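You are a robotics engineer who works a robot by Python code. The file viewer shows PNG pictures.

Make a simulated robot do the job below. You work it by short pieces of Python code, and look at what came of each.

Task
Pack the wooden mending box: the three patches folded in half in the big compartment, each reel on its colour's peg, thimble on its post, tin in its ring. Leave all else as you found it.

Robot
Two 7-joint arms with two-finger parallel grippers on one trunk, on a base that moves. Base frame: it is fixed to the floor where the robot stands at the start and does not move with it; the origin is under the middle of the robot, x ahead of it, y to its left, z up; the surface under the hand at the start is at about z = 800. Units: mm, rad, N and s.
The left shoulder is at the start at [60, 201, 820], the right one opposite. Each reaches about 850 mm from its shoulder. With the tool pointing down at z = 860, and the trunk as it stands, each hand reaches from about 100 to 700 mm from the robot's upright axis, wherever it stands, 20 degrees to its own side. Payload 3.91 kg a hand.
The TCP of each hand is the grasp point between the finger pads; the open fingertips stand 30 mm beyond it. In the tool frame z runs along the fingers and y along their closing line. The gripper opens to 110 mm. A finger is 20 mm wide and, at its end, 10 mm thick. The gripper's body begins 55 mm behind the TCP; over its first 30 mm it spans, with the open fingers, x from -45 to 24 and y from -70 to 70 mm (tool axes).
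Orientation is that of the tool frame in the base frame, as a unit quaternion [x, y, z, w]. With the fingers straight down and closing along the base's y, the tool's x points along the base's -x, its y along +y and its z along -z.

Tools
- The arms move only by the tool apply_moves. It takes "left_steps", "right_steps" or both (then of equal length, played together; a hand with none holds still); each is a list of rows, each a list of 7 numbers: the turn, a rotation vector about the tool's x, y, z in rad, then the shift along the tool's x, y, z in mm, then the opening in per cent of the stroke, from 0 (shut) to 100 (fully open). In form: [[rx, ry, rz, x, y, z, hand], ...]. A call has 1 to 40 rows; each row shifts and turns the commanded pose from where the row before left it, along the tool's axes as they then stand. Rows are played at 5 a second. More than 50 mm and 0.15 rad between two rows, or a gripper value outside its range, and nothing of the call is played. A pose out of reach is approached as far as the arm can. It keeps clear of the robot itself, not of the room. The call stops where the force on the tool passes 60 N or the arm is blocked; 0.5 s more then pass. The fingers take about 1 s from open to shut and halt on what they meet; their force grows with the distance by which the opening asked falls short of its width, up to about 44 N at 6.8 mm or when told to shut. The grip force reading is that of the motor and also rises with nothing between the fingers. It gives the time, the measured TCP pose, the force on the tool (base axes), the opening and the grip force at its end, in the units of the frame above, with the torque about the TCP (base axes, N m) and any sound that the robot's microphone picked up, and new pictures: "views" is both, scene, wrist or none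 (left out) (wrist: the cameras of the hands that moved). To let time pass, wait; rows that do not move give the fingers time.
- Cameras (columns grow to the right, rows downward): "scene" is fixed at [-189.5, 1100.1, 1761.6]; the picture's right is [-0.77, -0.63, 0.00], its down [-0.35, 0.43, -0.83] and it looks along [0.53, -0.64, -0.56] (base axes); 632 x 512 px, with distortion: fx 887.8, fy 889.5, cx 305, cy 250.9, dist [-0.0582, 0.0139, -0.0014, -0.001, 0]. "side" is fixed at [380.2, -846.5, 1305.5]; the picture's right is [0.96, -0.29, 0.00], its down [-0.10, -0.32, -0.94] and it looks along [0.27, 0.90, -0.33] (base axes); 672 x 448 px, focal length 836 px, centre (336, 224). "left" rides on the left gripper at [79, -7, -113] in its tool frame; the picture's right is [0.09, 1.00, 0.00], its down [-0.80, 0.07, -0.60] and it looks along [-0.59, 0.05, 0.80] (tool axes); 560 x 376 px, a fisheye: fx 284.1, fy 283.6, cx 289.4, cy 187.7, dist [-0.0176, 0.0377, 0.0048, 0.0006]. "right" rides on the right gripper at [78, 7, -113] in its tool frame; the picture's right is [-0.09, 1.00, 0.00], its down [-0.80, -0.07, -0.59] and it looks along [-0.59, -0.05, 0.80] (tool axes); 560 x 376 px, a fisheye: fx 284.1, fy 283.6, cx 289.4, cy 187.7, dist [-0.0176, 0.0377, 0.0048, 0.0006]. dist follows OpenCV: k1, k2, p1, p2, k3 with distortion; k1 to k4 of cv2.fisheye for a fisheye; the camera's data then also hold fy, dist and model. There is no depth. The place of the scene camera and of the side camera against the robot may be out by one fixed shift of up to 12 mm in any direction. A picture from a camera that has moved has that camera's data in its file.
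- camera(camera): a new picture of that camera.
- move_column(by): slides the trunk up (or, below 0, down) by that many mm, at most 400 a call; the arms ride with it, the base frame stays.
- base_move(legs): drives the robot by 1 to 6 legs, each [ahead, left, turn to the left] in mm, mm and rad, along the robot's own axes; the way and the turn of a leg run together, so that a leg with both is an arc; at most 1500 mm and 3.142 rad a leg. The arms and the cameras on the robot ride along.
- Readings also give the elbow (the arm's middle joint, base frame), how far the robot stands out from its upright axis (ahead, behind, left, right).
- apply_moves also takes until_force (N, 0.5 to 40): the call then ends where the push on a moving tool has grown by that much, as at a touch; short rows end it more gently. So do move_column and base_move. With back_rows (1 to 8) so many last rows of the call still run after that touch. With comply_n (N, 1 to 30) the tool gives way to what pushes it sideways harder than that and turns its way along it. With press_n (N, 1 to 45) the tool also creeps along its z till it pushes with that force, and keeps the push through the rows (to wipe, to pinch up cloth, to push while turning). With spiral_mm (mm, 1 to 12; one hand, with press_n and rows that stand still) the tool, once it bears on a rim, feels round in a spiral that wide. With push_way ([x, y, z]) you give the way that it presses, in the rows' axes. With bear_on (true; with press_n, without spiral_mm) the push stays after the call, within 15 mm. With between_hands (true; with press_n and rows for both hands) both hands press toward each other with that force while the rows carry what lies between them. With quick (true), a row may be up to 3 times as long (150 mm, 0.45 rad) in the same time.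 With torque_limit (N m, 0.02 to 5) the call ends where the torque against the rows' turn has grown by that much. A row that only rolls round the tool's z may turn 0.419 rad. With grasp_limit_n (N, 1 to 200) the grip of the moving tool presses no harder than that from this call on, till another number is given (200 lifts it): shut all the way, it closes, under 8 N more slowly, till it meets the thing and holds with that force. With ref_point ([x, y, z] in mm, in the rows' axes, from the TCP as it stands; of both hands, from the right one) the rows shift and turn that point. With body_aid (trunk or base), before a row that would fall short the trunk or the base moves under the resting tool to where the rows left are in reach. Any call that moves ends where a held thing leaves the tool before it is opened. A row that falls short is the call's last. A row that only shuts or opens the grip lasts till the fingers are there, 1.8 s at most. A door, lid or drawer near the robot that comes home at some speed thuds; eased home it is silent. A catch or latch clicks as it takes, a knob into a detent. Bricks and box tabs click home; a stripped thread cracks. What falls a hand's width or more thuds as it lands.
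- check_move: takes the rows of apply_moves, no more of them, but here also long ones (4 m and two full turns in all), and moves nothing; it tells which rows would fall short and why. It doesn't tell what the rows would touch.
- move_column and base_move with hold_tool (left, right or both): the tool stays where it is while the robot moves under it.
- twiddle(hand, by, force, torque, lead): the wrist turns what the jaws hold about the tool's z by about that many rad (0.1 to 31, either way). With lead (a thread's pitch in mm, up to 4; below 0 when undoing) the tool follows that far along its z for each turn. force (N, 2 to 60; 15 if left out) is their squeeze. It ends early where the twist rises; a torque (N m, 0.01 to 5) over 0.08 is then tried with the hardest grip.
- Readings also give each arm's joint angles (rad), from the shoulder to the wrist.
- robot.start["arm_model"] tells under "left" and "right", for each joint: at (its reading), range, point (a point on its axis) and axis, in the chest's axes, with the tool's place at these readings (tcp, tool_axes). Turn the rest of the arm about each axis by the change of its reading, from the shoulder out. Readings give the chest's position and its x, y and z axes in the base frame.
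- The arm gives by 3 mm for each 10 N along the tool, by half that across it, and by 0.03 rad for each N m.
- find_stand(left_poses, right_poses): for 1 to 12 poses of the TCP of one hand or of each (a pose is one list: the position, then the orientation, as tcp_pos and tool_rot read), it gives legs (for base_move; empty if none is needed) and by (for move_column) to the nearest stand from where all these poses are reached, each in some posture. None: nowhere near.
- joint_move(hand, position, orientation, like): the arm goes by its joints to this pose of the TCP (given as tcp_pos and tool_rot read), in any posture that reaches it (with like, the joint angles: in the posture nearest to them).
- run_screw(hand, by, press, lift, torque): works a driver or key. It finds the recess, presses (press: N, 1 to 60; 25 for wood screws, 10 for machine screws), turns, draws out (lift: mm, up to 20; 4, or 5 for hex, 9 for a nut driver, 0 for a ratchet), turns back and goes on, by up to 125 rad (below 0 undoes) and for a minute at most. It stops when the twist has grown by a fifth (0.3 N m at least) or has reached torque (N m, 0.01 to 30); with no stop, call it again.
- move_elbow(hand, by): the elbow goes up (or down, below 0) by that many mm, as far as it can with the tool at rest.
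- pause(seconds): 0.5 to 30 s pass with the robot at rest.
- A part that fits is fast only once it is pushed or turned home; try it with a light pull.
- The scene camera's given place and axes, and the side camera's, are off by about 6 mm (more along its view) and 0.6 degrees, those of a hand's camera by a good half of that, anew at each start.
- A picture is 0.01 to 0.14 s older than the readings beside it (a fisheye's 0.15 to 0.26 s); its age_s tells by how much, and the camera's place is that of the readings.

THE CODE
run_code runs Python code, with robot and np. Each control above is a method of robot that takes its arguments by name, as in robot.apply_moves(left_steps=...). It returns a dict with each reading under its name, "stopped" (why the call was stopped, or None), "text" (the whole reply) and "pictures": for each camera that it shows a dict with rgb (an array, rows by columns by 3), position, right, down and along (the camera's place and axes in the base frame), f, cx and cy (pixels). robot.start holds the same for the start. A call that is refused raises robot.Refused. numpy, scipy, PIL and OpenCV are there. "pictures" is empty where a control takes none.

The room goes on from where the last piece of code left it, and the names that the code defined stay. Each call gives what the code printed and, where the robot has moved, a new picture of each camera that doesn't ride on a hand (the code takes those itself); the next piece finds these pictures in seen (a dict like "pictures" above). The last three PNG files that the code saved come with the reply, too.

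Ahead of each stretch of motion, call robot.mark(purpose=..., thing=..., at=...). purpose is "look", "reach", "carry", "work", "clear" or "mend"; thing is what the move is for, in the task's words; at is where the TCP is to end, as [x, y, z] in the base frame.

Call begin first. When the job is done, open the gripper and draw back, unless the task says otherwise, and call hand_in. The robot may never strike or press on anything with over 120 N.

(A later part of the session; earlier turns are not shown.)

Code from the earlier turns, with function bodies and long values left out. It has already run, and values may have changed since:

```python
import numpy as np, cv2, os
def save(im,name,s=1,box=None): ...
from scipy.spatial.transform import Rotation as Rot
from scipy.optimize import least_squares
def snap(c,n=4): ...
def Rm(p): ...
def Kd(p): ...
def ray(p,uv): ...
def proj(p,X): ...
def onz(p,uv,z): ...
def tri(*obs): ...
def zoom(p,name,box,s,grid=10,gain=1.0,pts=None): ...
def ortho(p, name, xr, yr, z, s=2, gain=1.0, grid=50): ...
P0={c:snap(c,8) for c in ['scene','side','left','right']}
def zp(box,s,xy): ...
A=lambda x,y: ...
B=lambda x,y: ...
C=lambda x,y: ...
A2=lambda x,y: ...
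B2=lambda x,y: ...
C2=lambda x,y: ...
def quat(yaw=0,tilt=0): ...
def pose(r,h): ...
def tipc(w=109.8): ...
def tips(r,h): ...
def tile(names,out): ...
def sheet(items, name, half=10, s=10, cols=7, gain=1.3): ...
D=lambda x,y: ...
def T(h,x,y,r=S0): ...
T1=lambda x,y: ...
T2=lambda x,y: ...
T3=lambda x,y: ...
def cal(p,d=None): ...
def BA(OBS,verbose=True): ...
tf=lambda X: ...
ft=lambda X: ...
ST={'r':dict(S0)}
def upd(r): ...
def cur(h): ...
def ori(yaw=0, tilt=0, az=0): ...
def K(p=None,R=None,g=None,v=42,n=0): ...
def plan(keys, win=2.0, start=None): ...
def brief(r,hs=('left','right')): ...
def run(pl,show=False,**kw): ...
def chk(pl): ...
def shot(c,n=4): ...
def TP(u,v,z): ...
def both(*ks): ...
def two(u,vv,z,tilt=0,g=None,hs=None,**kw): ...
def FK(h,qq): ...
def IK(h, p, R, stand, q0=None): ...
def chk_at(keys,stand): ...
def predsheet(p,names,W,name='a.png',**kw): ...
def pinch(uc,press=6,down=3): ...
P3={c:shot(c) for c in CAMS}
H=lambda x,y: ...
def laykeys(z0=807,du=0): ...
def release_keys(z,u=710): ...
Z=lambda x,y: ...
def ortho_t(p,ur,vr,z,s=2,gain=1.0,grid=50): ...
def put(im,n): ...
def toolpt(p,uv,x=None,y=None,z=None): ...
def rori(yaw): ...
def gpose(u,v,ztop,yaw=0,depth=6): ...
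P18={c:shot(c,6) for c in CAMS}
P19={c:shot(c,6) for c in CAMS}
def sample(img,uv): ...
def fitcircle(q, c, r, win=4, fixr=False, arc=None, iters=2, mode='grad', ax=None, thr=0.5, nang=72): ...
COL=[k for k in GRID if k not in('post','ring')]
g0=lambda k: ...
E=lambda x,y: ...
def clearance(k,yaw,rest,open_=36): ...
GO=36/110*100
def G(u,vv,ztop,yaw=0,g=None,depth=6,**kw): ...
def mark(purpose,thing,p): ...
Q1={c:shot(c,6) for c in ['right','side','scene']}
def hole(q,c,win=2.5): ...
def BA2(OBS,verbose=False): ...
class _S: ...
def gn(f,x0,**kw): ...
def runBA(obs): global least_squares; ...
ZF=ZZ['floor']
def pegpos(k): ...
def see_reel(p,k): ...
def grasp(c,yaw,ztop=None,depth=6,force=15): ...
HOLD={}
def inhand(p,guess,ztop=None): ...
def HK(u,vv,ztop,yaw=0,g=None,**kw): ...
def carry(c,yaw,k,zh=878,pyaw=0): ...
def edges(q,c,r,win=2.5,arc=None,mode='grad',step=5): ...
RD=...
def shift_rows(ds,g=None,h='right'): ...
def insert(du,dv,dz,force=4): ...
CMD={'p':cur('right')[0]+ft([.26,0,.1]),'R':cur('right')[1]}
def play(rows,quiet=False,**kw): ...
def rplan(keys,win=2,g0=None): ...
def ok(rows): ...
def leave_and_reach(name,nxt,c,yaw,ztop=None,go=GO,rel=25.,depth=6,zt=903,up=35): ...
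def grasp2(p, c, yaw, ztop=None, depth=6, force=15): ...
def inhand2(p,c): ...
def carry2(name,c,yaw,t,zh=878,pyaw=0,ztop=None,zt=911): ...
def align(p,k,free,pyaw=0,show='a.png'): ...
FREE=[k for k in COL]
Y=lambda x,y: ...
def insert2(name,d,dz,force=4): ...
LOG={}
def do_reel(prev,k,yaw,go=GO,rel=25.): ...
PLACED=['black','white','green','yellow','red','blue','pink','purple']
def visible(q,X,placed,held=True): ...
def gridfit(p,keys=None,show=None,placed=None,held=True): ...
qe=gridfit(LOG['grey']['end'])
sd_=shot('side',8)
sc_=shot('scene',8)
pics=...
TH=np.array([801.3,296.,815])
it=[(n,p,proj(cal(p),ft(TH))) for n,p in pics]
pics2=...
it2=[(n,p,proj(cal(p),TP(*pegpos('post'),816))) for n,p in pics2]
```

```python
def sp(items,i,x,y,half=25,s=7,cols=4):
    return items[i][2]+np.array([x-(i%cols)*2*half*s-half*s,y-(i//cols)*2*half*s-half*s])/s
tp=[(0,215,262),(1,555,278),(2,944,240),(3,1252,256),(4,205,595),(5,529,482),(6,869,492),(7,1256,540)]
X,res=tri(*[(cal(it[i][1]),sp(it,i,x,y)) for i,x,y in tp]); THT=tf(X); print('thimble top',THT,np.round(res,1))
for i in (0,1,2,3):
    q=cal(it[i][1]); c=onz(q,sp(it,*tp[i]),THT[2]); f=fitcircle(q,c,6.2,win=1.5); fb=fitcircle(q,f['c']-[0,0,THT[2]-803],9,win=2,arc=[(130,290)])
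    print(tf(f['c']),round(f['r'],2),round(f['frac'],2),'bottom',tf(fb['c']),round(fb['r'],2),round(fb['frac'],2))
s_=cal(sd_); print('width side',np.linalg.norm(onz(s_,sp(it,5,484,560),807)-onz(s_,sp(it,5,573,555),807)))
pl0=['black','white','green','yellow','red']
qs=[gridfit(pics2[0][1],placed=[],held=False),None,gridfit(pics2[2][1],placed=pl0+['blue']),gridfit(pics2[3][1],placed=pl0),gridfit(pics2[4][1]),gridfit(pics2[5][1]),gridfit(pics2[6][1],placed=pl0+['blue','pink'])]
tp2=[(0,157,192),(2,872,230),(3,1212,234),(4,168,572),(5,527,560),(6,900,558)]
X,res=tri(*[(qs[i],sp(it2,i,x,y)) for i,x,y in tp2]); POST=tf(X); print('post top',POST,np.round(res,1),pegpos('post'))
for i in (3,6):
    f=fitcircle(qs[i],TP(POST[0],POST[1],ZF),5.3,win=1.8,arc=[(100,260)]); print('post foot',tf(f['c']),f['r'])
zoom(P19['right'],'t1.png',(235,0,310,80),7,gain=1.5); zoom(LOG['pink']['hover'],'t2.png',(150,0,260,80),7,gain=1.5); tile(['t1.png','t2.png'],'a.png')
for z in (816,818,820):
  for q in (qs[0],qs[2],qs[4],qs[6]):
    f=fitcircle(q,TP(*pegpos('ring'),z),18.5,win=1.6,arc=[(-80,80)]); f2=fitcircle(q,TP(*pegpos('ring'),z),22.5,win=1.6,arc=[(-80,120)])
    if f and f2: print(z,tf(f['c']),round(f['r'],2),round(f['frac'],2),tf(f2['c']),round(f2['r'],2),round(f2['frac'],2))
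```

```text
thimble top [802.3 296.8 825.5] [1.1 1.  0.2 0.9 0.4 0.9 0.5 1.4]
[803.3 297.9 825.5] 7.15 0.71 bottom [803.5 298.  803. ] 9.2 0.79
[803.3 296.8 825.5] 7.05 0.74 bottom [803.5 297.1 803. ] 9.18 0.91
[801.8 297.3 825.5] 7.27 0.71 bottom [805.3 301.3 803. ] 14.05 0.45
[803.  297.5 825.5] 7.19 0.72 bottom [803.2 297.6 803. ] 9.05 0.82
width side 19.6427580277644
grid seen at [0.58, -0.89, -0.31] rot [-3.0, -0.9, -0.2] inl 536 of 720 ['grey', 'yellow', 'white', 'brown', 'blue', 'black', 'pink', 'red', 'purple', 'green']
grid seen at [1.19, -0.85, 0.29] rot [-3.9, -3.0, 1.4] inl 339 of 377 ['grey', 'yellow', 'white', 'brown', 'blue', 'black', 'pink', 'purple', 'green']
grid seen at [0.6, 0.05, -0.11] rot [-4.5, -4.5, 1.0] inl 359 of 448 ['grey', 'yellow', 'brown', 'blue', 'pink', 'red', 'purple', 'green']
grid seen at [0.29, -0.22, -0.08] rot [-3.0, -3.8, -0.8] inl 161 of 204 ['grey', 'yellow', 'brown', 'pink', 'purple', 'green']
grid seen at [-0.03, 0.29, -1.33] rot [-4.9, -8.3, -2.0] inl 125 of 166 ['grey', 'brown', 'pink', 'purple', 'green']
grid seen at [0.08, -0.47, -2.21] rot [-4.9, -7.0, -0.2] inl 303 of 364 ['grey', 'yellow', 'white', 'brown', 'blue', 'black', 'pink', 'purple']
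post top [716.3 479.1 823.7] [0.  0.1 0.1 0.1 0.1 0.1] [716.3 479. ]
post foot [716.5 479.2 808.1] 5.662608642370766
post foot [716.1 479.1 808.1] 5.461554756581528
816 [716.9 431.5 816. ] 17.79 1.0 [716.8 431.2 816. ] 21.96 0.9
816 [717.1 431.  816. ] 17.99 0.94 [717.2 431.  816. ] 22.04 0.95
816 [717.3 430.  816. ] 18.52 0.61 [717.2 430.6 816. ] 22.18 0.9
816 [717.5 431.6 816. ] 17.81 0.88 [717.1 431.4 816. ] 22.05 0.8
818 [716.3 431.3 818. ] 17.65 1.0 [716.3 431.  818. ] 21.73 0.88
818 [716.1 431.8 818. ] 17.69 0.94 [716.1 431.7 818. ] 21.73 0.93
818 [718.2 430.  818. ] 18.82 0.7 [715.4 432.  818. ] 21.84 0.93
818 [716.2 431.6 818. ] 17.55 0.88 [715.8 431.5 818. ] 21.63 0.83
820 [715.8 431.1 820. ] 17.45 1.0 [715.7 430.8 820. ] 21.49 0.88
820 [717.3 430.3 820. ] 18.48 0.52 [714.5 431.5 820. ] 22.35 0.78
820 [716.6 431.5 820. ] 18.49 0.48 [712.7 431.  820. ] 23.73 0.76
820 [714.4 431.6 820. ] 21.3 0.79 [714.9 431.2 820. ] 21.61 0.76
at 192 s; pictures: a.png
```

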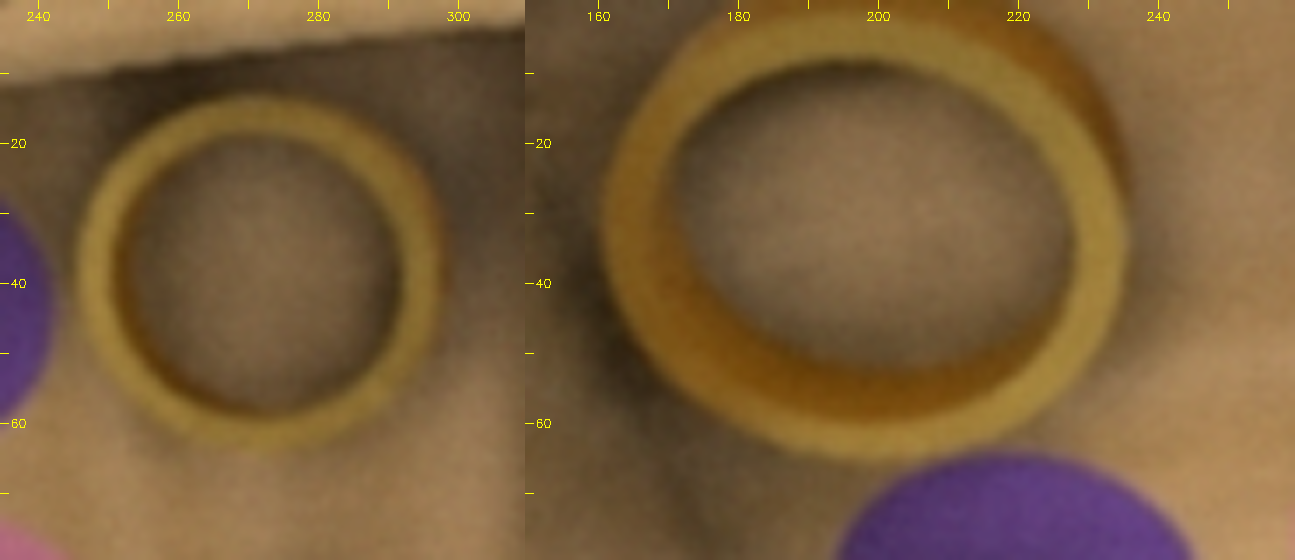

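```python
PLACED.append('brown')
ZT=825.6; TH=np.array([803.2,297.4,ZT])
r=leave_and_reach('brown reel','thimble',TH,0,ztop=ZT,go=29,rel=26.,depth=5,zt=897)
pth=shot('right',6); q=cal(pth)
f=fitcircle(q,ft(TH),7.15,win=2,fixr=True); fb=fitcircle(q,f['c']-[0,0,22.7],9.2,win=1.8,arc=[(110,250)],fixr=True)
print(tf(f['c']),f['frac'],tf(fb['c']),fb['frac'])
ring=lambda a,b,n: ft(np.c_[np.cos(np.radians(np.linspace(a,b,n))),np.sin(np.radians(np.linspace(a,b,n))),np.zeros(n)])
zoom(pth,'a.png',(230,20,370,170),6,gain=1.3,pts=np.r_[proj(q,f['c']+7.15*ring(0,330,12)),proj(q,fb['c']+9.2*ring(100,260,9))])
save(pth['rgb'],'b.png',2)
```

```text
t 192.9 stop None tcp [708.1 527.6 861.2] err [ 0.  -0.  -0.2] 0.0029 F [-0.4, 0.2, 0.3] w 28.5 gf 0.0 elb [ 400.2  382.7 1218. ] []
t 195.5 stop None tcp [793.9 296.  873.8] err [-0.7 -1.4  0.1] 0.004 F [-0.5, 0.4, 0.3] w 31.5 gf 0.2 elb [ 415.9  253.5 1171. ] []
[805.5 297.8 825.6] 0.3611111111111111 [806.2 296.9 802.9] 0.3103448275862069
at 196 s; pictures: scene, side, a.png, b.png
```

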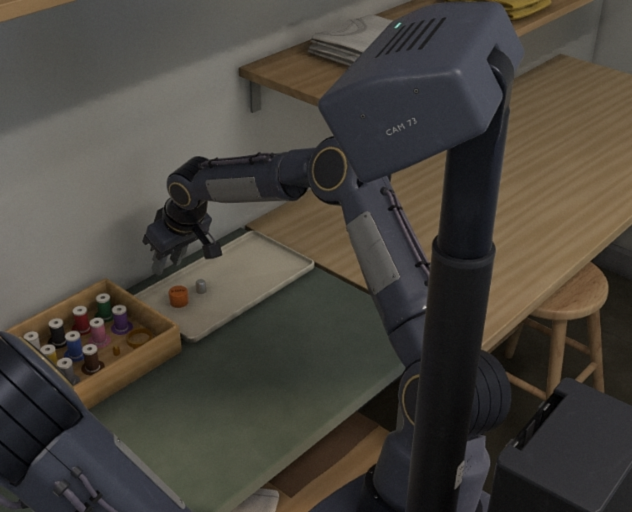

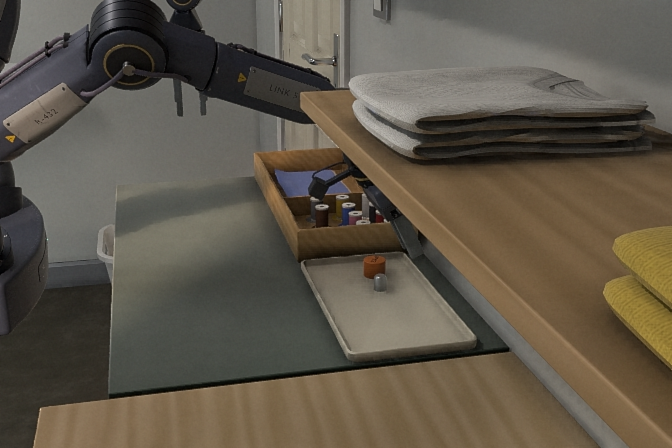

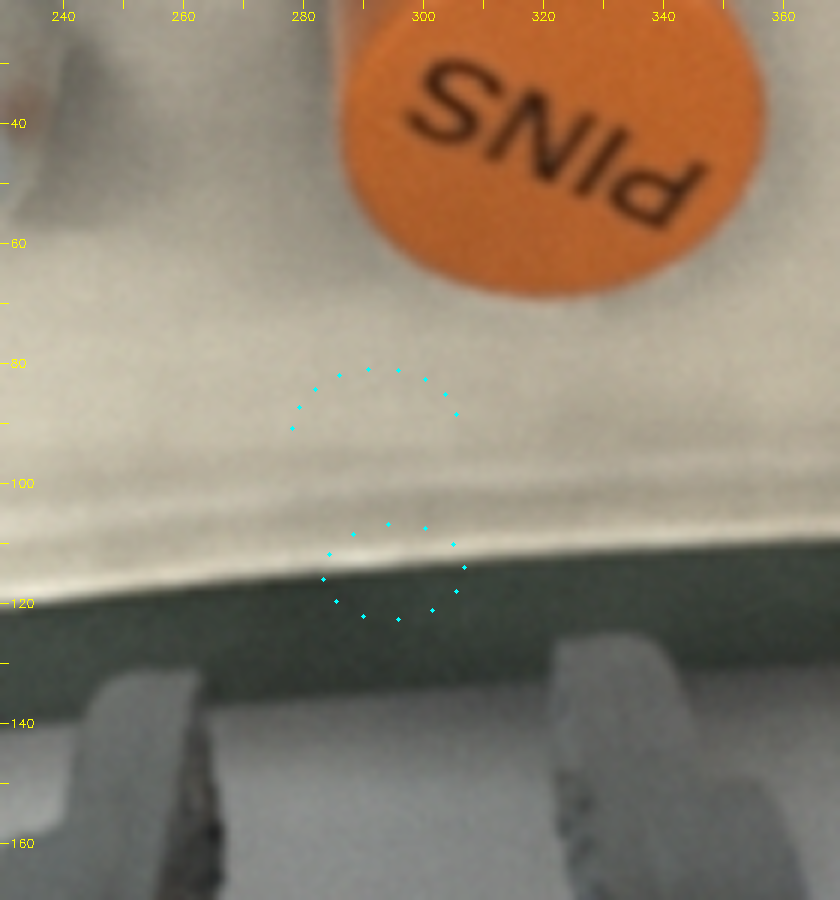

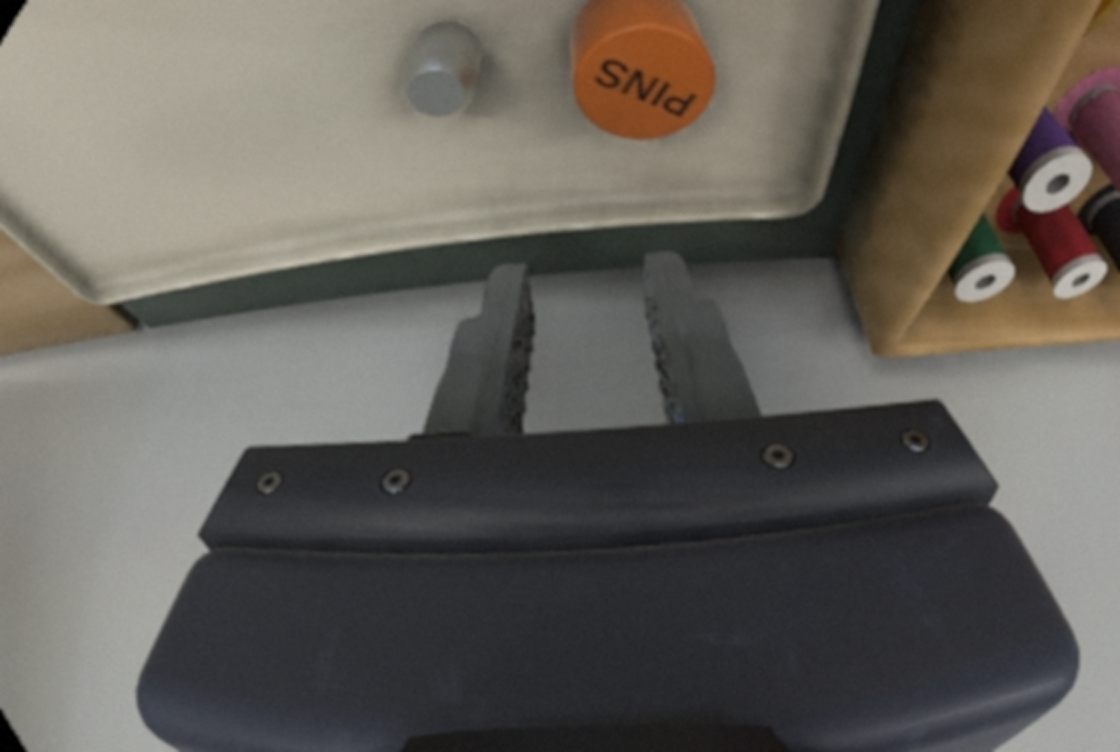

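```python
sd2=shot('side',8); sc2=shot('scene',8); pth=shot('right',6); q=cal(pth)
c0=onz(q,H(439,92),ZT); print(tf(c0))
f=fitcircle(q,c0,7.15,win=2); fb=fitcircle(q,f['c']-[0,0,22.7],9.2,win=1.8,arc=[(110,250)],fixr=True)
print(tf(f['c']),f['r'],f['frac'],tf(fb['c']),fb['frac']); TH=tf(f['c'])
zoom(pth,'t1.png',(180,0,370,80),7,gain=1.3,pts=np.r_[proj(q,f['c']+7.15*ring(0,330,12)),proj(q,fb['c']+9.2*ring(100,260,9))]); tile(['t1.png'],'a.png')
zoom(sc_,'t1.png',(0,225,320,420),2.2,gain=1.4,grid=0); zoom(sc2,'t2.png',(0,225,320,420),2.2,gain=1.4,grid=0); tile(['t1.png','t2.png'],'b.png')
zoom(sd_,'t1.png',(245,140,485,370),3,gain=1.4,grid=0); zoom(sd2,'t2.png',(245,140,485,370),3,gain=1.4,grid=0,pts=proj(cal(sd2),f['c'])); tile(['t1.png','t2.png'],'c.png')
ftin=fitcircle(q,TP(753,314.5,829.5),16,win=2.5,arc=[(-110,110)]); print('tin',tf(ftin['c']),ftin['r'],ftin['frac'])
qb=cal(LOG['brown']['pre']); ft2=fitcircle(qb,TP(753,314.5,829.5),16,win=2.5,arc=[(-70,120)]); print('tin before',tf(ft2['c']),ft2['r'],ft2['frac'])
```

```text
[749.8 265.2 825.6]
[750.2 264.4 825.6] 6.888477479238883 0.875 [750.1 264.2 802.9] 0.896551724137931
tin [751.8 313.9 829.5] 16.575613393511627 1.0
tin before [752.4 314.  829.5] 16.48490218025741 1.0
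at 196 s; pictures: a.png, b.png, c.png
```

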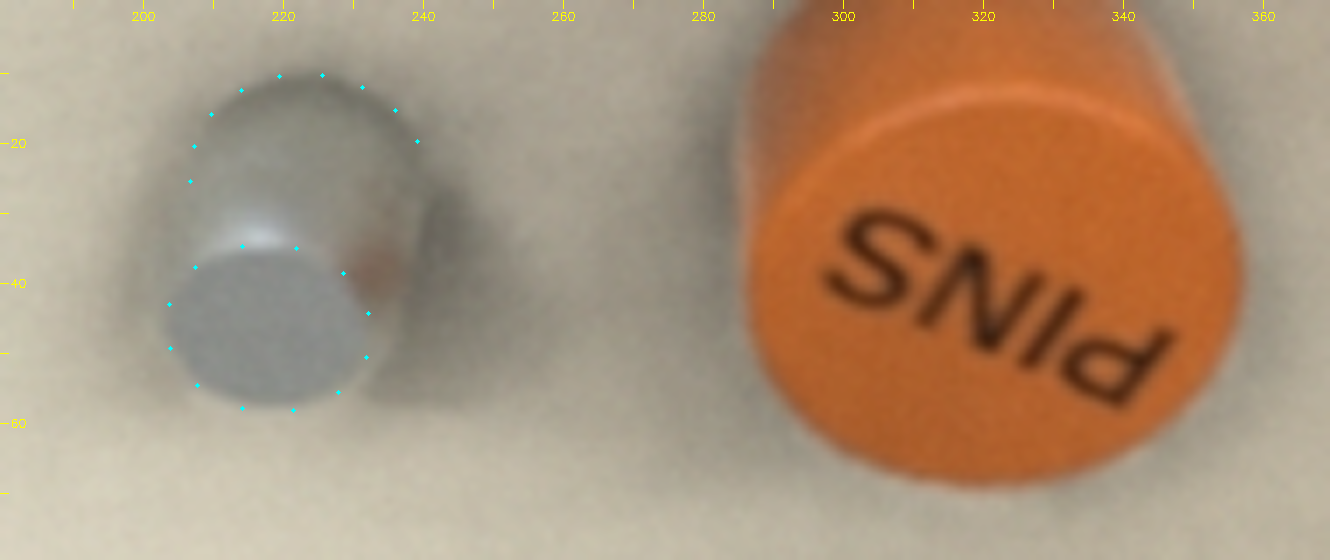

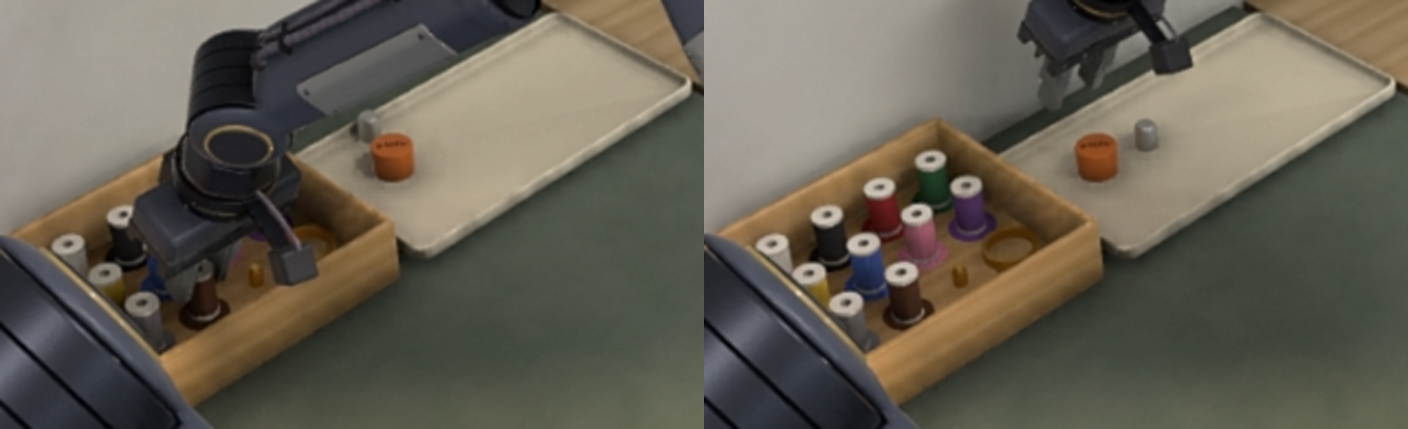

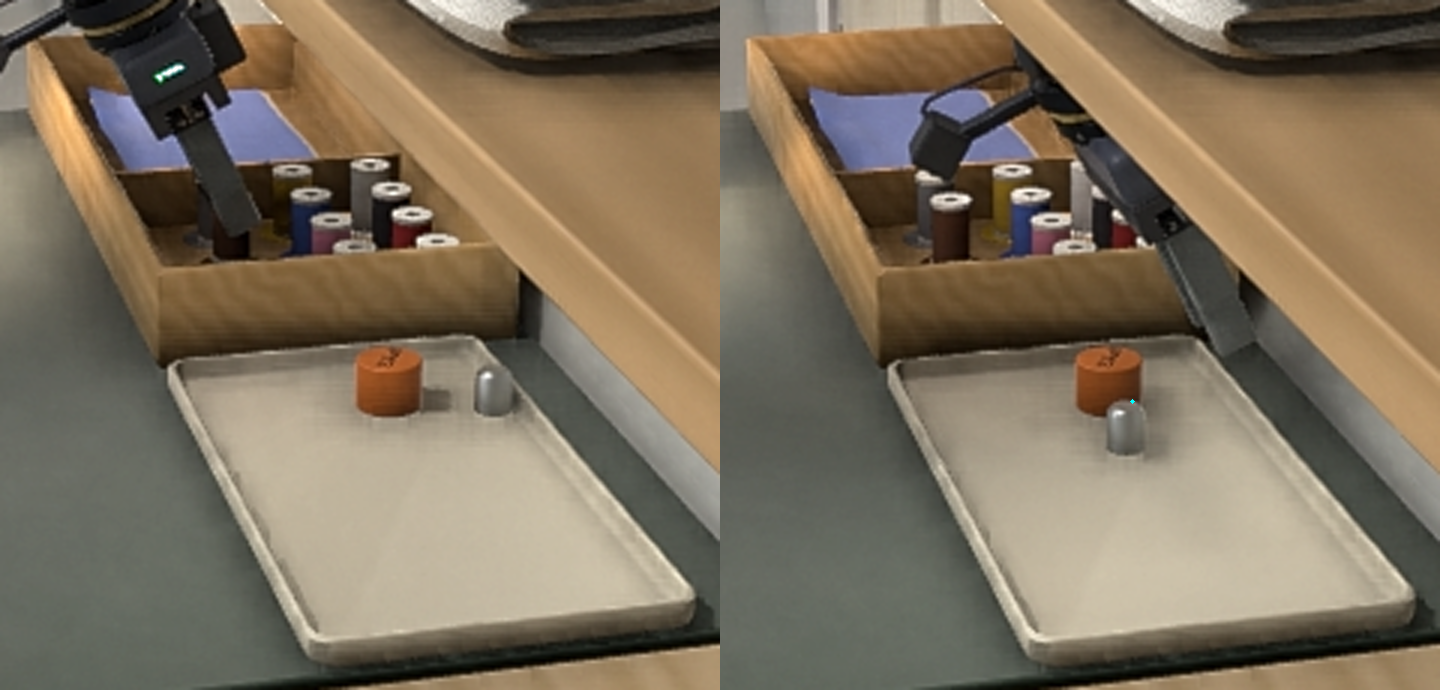

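```python
mark('reach','thimble',gpose(TH[0],TH[1],ZT,0,5)[0])
r=play(ok(rplan([G(TH[0],TH[1],ZT+32,0,depth=5,v=26)])))
pth=shot('right',6); q=cal(pth)
f=fitcircle(q,ft(TH),7.0,win=2.5,iters=3); fb=fitcircle(q,f['c']-[0,0,22.7],9.2,win=1.8,arc=[(110,250)],fixr=True)
print(tf(f['c']),f['r'],f['frac'],tf(fb['c']),fb['frac'])
zoom(pth,'a.png',(230,40,400,170),6,gain=1.3,pts=np.r_[proj(q,f['c']+7.*ring(0,330,12)),proj(q,fb['c']+9.2*ring(100,260,9))])
```

```text
t 197.6 stop None tcp [741.6 264.7 870.9] err [-0.2  0.3  0.2] 0.0039 F [-0.3, 0.3, 0.5] w 31.5 gf 0.1 elb [ 378.5  227.9 1205. ] []
[750.1 265.  825.6] 7.02904897225002 0.3611111111111111 [748.3 264.9 802.9] 0.4482758620689655
at 198 s; pictures: scene, side, a.png
```

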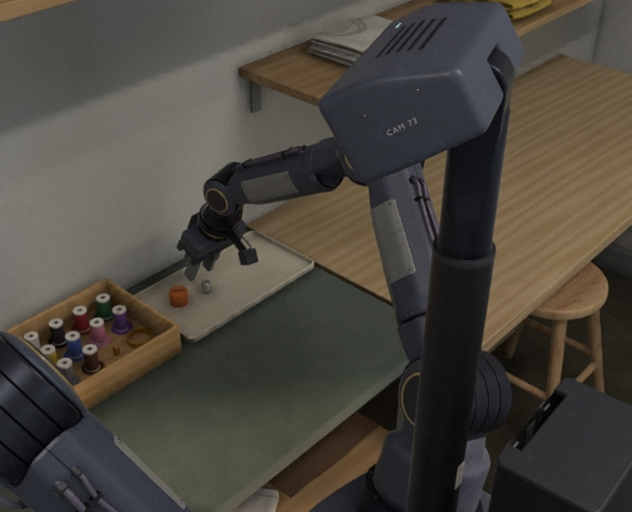

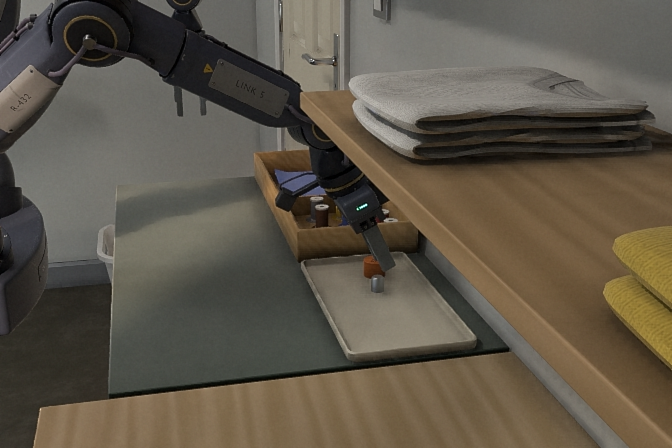

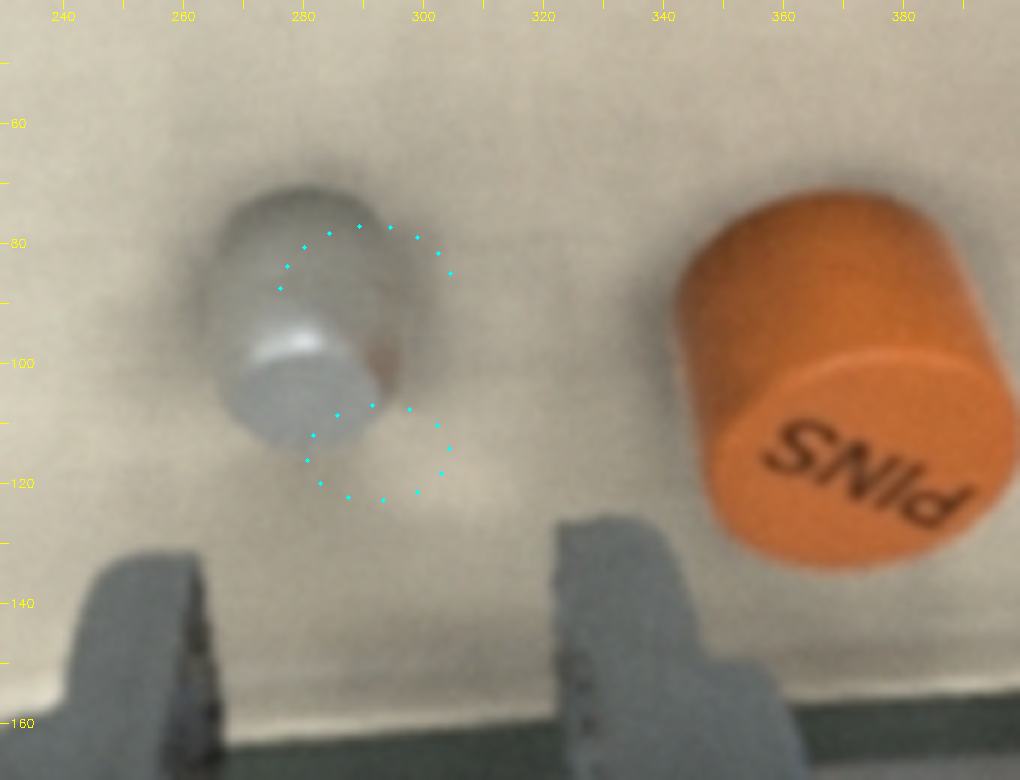

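```python
def see_th(p,guess):
    q=cal(p); f=fitcircle(q,guess,7.0,win=2.2,iters=3,fixr=True); fb=fitcircle(q,f['c']-[0,0,22.7],9.2,win=1.8,arc=[(110,250)],fixr=True)
    print('top',tf(f['c']).round(2).tolist(),round(f['frac'],2),'bottom',tf(fb['c']).round(2).tolist(),round(fb['frac'],2)); return f,fb
g_=onz(cal(pth),zp((230,40),6,(302,405)),ZT); f,fb=see_th(pth,g_)
r=upd(robot.pause(seconds=.8)); print(r['time'],r['right_force'])
pth2=shot('right',6); f,fb=see_th(pth2,f['c']); q=cal(pth2)
zoom(pth2,'a.png',(230,40,400,170),6,gain=1.3,pts=np.r_[proj(q,f['c']+7.*ring(0,330,12)),proj(q,fb['c']+9.2*ring(100,260,9))])
```

```text
top [742.03, 258.97, 825.6] 0.71 bottom [742.18, 258.81, 802.9] 1.0
198.4 [-0.1, 0.4, 0.5]
top [741.6, 259.23, 825.6] 0.67 bottom [741.81, 259.08, 802.9] 1.0
at 198 s; pictures: scene, side, a.png
```

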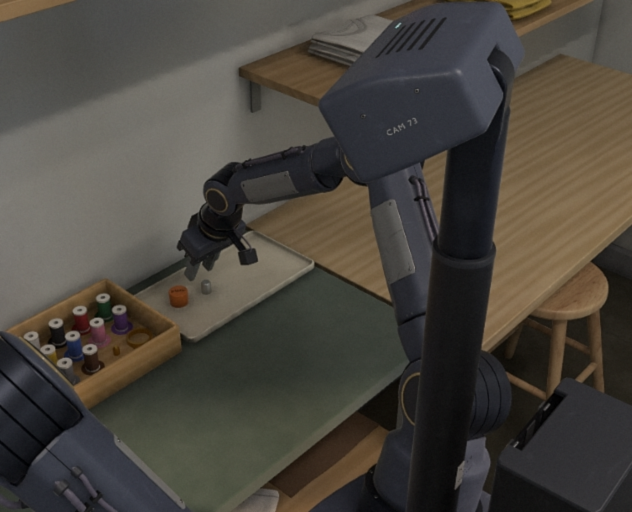

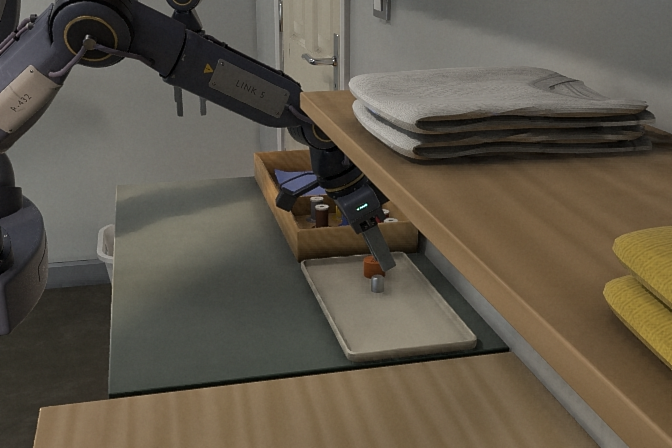

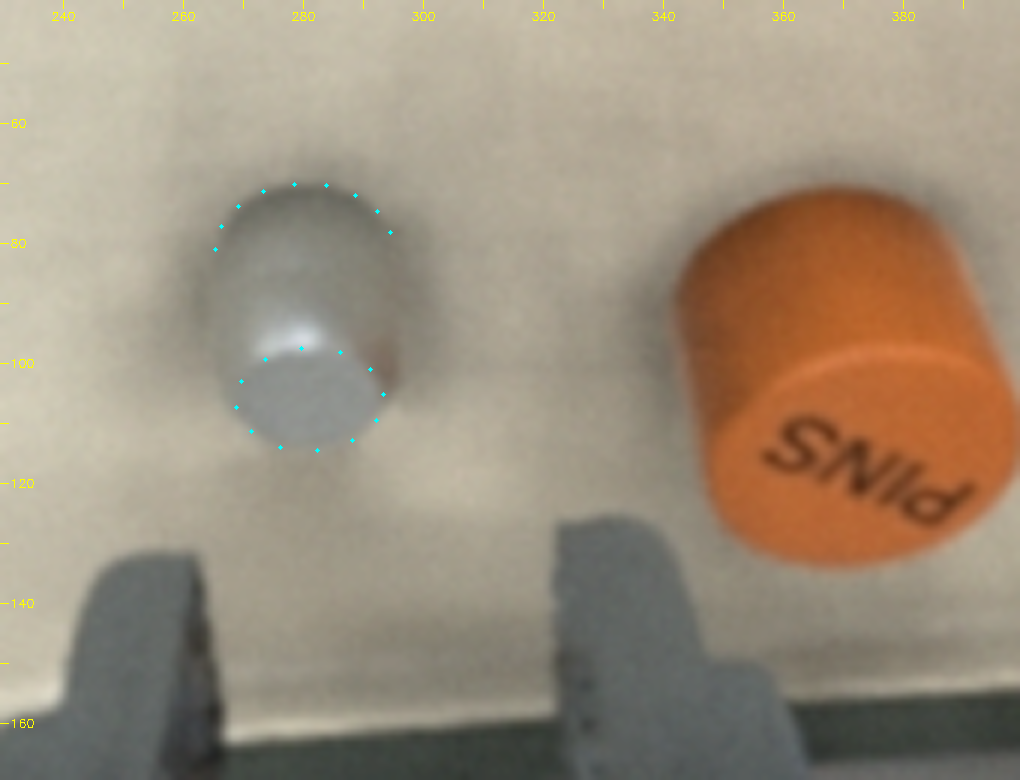

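```python
TH=tf(f['c']); e=CMD['p']-pth2['tool'][0]; e[2]=0
ks=[G(TH[0],TH[1],ZT+21,0,depth=5,v=12),G(TH[0],TH[1],ZT,0,depth=5,v=14)]
for k in ks: k['p']=k['p']+e
mark('reach','thimble',ks[-1]['p'])
r=play(rplan(ks,1.5)+[[0,0,0,0,0,0,0]],grasp_limit_n=12)
gth=shot('right',6); P,R=gth['tool']; dz=(P-CMD['p'])[2]*.7
f,fb=see_th(gth,TP(TH[0],TH[1],ZT+dz)); q=cal(gth)
zoom(gth,'t1.png',(240,90,350,200),6,gain=1.4,pts=np.r_[proj(q,f['c']+7.*ring(0,330,12)),proj(q,fb['c']+9.2*ring(100,260,9))])
assert r['stopped'] is None and 16<r['right_gripper_width']<19.5
HOLD.update(T=R.inv().apply(f['c']-P),uv=f['uv']); print(HOLD['T'])
assert abs(HOLD['T'][1])<1 and abs(HOLD['T'][0]+2)<3.5
r=carry2('thimble',TH,0,pegpos('post'),zh=853,zt=894)
hth=shot('right',6); q3=gridfit(hth); P,R=hth['tool']; top=P+R.apply(HOLD['T']); zt=top[2]-(cal(hth)['position'][2]-q3['position'][2])
X=onz(q3,HOLD['uv'],zt); f=fitcircle(q3,X,7.,win=1.5,fixr=True); fb=fitcircle(q3,f['c']-[0,0,22.7],9.2,win=1.8,arc=[(110,250)],fixr=True)
print('by uv',tf(X),'top',tf(f['c']),f['frac'],'bottom',tf(fb['c']),fb['frac'],pegpos('post'))
zoom(hth,'t2.png',(230,70,360,200),6,gain=1.6,pts=np.r_[proj(q3,f['c']+7.*ring(0,330,12)),proj(q3,fb['c']+9.2*ring(100,260,9)),proj(q3,TP(*pegpos('post'),ZF)+5.5*ring(90,270,7))]); tile(['t1.png','t2.png'],'a.png')
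```

```text
t 201.1 stop None tcp [733. 259. 839.] err [-0.2  0.1  0.3] 0.0029 F [-0.1, 0.0, 1.4] w 17.9 gf 12.1 elb [ 384.7  225.3 1196. ] []
top [740.35, 258.9, 825.75] 0.6 bottom [741.4, 258.93, 803.05] 0.9
[-1.1 -0.1 15.1]
t 204.5 stop None tcp [708.2 479.2 866.2] err [-0.4 -0.1 -0. ] 0.005 F [-0.6, 0.4, 0.2] w 17.5 gf 12.3 elb [ 394.4  349.3 1227. ] []
grid seen at [-0.45, -0.99, 0.14] rot [-1.7, -3.1, -1.3] inl 118 of 150 ['grey', 'yellow', 'white', 'brown', 'purple']
by uv [716.5 479.7 852.8] top [717.  479.7 852.8] 0.875 bottom [717.6 479.5 830.1] 0.4827586206896552 [716.3 479. ]
at 205 s; pictures: scene, side, a.png
```

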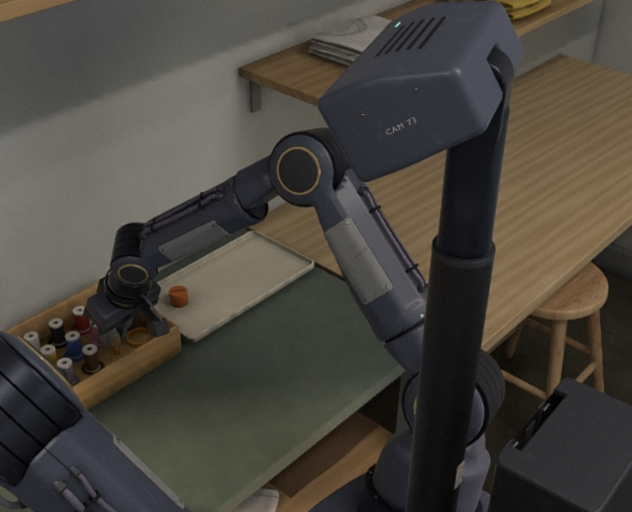

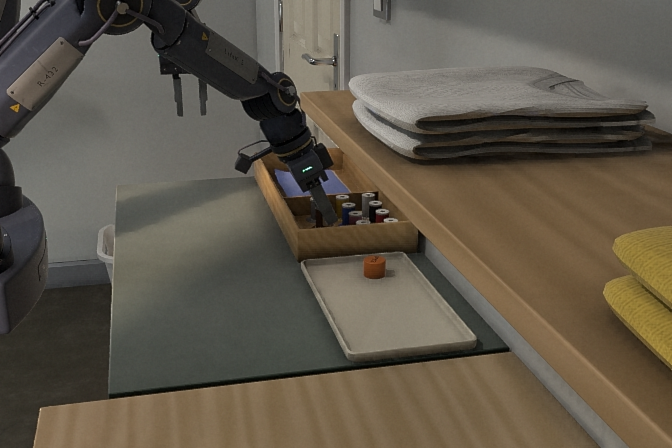

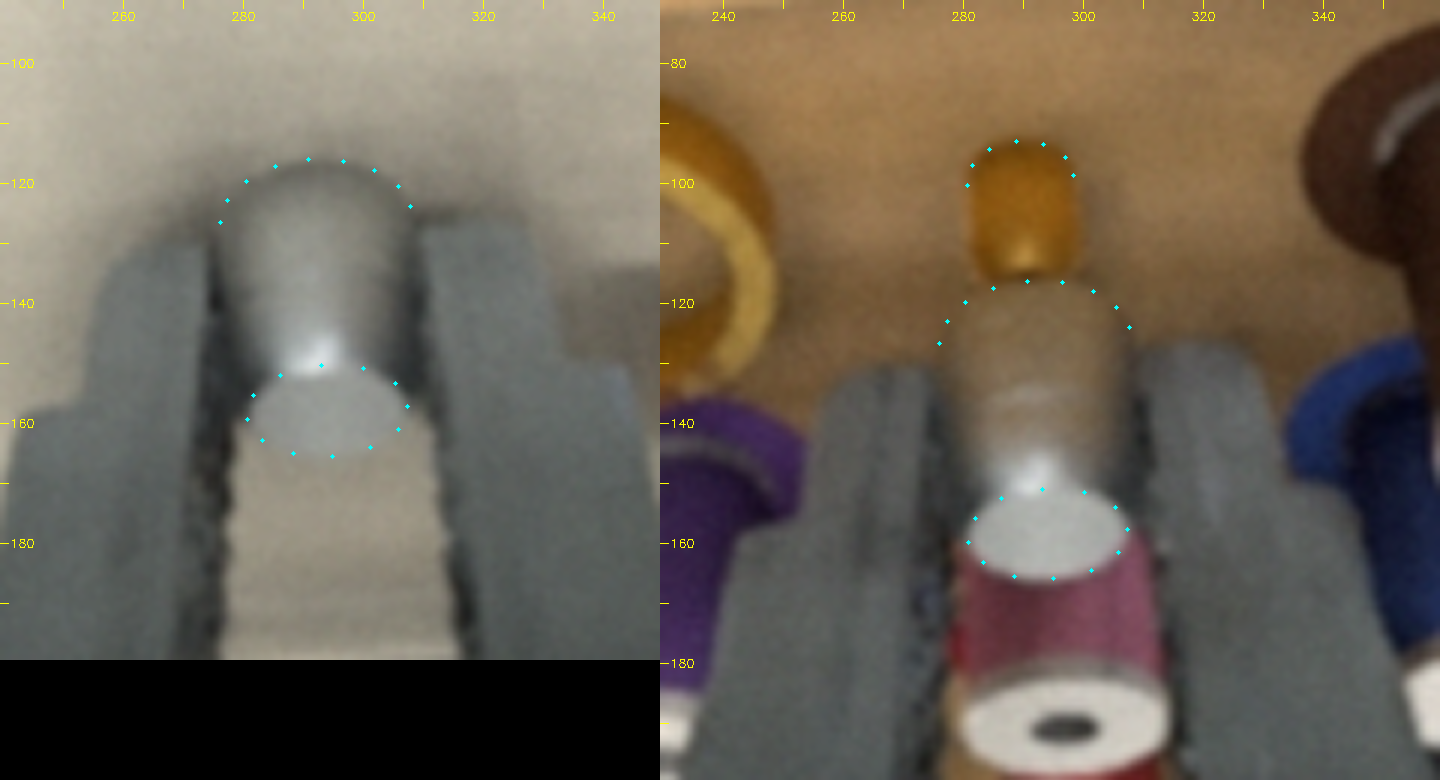

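```python
r=insert2('thimble',np.array([-1.2,-.4]),852.5-831.2,force=3)
eth=shot('right',6); q4=gridfit(eth)
P,R=eth['tool']; top=P+R.apply(HOLD['T']); zt=top[2]-(cal(eth)['position'][2]-q4['position'][2]); f=fitcircle(q4,onz(q4,HOLD['uv'],zt),7.,win=1.5,fixr=True); print(tf(f['c']),f['uv'],HOLD['uv'])
zoom(eth,'a.png',(200,70,380,200),6,gain=1.6)
# the tin's way, tested without moving
def TK(u,vv,ztop,g=None,yaw=-90,tilt=0,depth=15,**kw):
    R=ori(yaw,tilt,yaw); return K(TP(u,vv,ztop-depth)-R.apply([0,0,30]),R,g,**kw)
for t in [(752,314,829.5),(752,314,900),(716.5,431.3,900),(716.5,431.3,834.6)]:
    k=TK(*t); x,e,pts=IK('right',k['p'],k['R'],(74.3,555.5,3.85,998.4),np.array([0,0.9,0.1,1.2,-0.7,1.0,2.2])); print(t,x.round(2).tolist(),round(e,1),pts[3],pts[5])
print(ST['r']['right_joint angles'])
```

```text
t 206.0 stop None tcp [707.  478.7 845.4] err [-0.4 -0.2  0.5] 0.0028 F [-0.2, 0.5, 0.1] w 17.5 gf 11.9 elb [ 401.1  354.7 1220. ] []
grid seen at [0.54, -0.13, 0.21] rot [-7.1, -3.4, 0.2] inl 25 of 60 ['grey', 'yellow', 'brown', 'purple']
[715.  478.1 831.9] [294.3 158.8] [294.1 158.3]
(752, 314, 829.5) [0.18, 1.11, 0.23, 0.71, -0.57, 1.34, 1.7] 0.0 [ 450.7  276.1 1120.9] [ 752.   314.  1049.5]
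(752, 314, 900) [0.13, 1.05, 0.23, 0.62, -0.55, 1.49, 1.67] 0.0 [ 442.4  283.5 1143.8] [ 752.  314. 1120.]
(716.5, 431.3, 900) [-0.03, 0.98, 0.24, 0.89, -0.55, 1.38, 1.94] 0.0 [ 430.6  320.7 1177.8] [ 716.5  431.3 1120. ]
(716.5, 431.3, 834.6) [0.01, 1.05, 0.22, 0.95, -0.58, 1.24, 1.96] 0.0 [ 443.5  318.2 1154.7] [ 716.5  431.3 1054.6]
[-0.215, 0.885, -0.033, 1.438, -0.796, 0.581, 0.815]
at 206 s; pictures: scene, side, a.png
```

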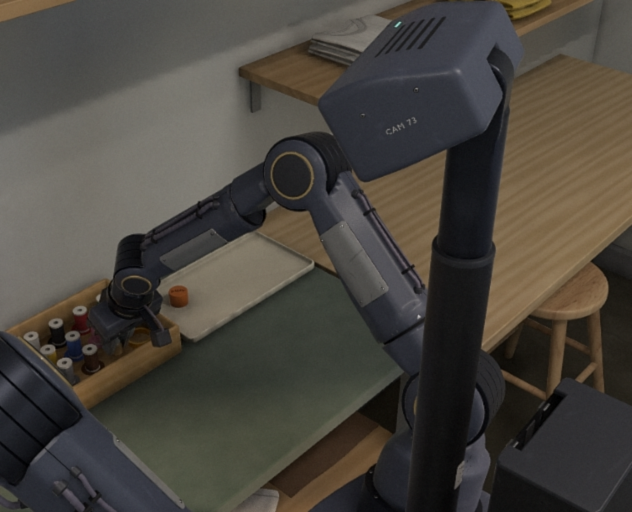

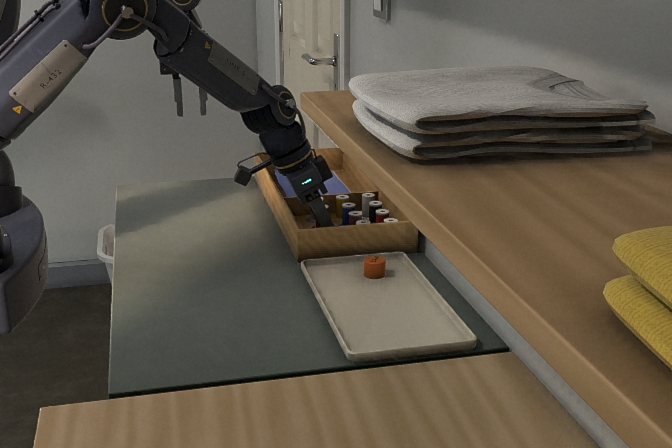

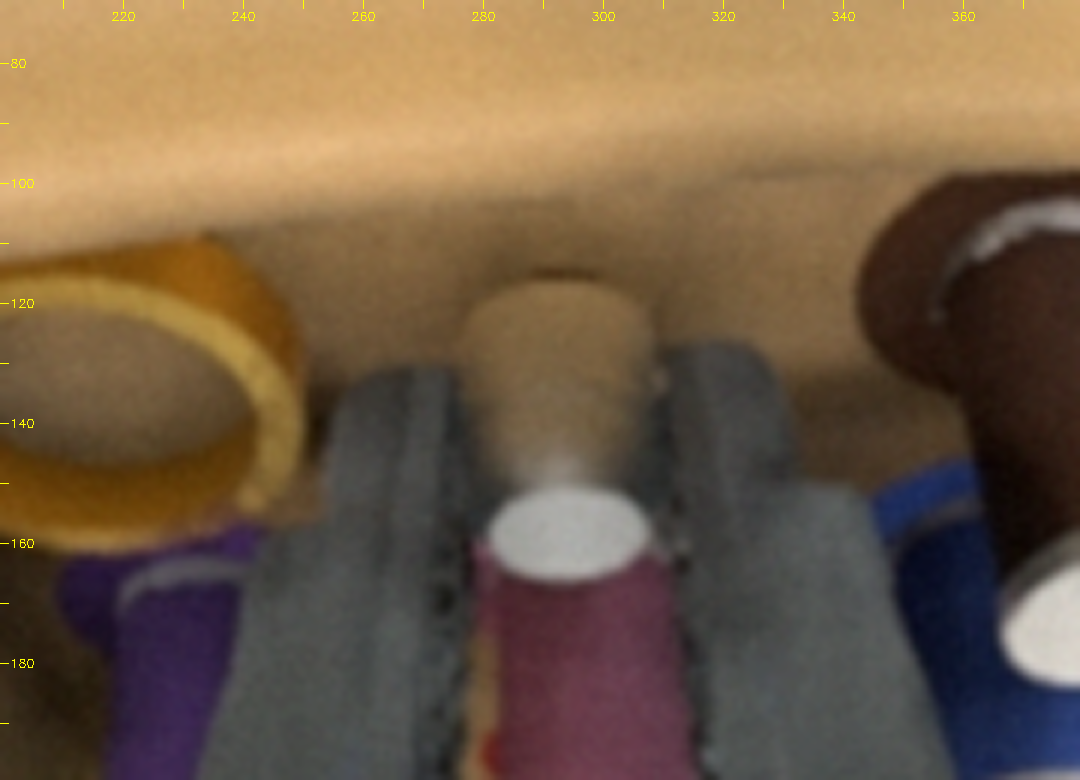

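```python
ZN=829.5; TIN=np.array([752.2,314.,ZN]); DP=13
p0,R0=CMD['p'],CMD['R']; rel=21.5
rows=ok([[0,0,0,0,0,0,rel]]+rplan([K(p0+[0,0,44],R0,rel,v=24),K(p0+ft([3,-15,72]),ori(-8,22,-4),rel,v=30),TK(748,338,ZN+62,40,yaw=-80,depth=DP,v=40),TK(TIN[0],TIN[1],ZN+30,40,depth=DP,v=22)],g0=rel))
pl=plan({'right':[K(p0+[0,0,44],R0,rel,v=24),K(p0+ft([3,-15,72]),ori(-8,22,-4),rel,v=30),TK(748,338,ZN+62,40,yaw=-80,depth=DP,v=40),TK(TIN[0],TIN[1],ZN+30,40,depth=DP,v=22)]})
print([tf(p+R.apply([0,0,30])).round().tolist() for p,R,g in pl['right'][1]])
mark('clear','thimble',p0+[0,0,50]); r=play(rows[:1])
mark('reach','tin',TK(*TIN,depth=DP)['p']); r=play(rows[1:])
ptin=shot('right',6); q=cal(ptin)
f=fitcircle(q,ft(TIN),16.5,win=3,iters=3,arc=[(-200,20)]); print(tf(f['c']),f['r'],f['frac'])
fb=fitcircle(q,f['c']-[0,0,26.6],16.5,win=2.5,arc=[(30,150)],fixr=True); print(tf(fb['c']),fb['frac'])
zoom(ptin,'a.png',(190,0,400,200),5,gain=1.2,pts=np.r_[proj(q,f['c']+f['r']*ring(0,345,24)),proj(q,fb['c']+16.5*ring(20,160,9))])
```

```text
[[720.0, 479.0, 824.0], [720.0, 479.0, 841.0], [720.0, 474.0, 865.0], [722.0, 463.0, 882.0], [724.0, 450.0, 888.0], [727.0, 437.0, 887.0], [729.0, 424.0, 886.0], [732.0, 412.0, 885.0], [735.0, 399.0, 883.0], [737.0, 387.0, 882.0], [740.0, 375.0, 881.0], [742.0, 363.0, 880.0], [745.0, 351.0, 879.0], [748.0, 339.0, 875.0], [750.0, 327.0, 863.0], [752.0, 317.0, 851.0], [752.0, 314.0, 847.0]]
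t 206.8 stop None tcp [707.1 478.4 845.6] err [-0.2 -0.5  0.6] 0.0032 F [-0.3, 0.2, 0.4] w 23.6 gf 0.0 elb [ 401.1  354.7 1219. ] []
t 210.8 stop None tcp [752.4 313.7 876.5] err [ 0.3 -0.2 -0.2] 0.0055 F [-0.5, 0.4, 0.2] w 44.5 gf 0.1 elb [ 445.2  310.6 1148. ] []
[752.4 315.1 829.5] 16.537519554392162 0.9333333333333333
[752.5 314.2 802.9] 0.8
at 211 s; pictures: scene, side, a.png
```

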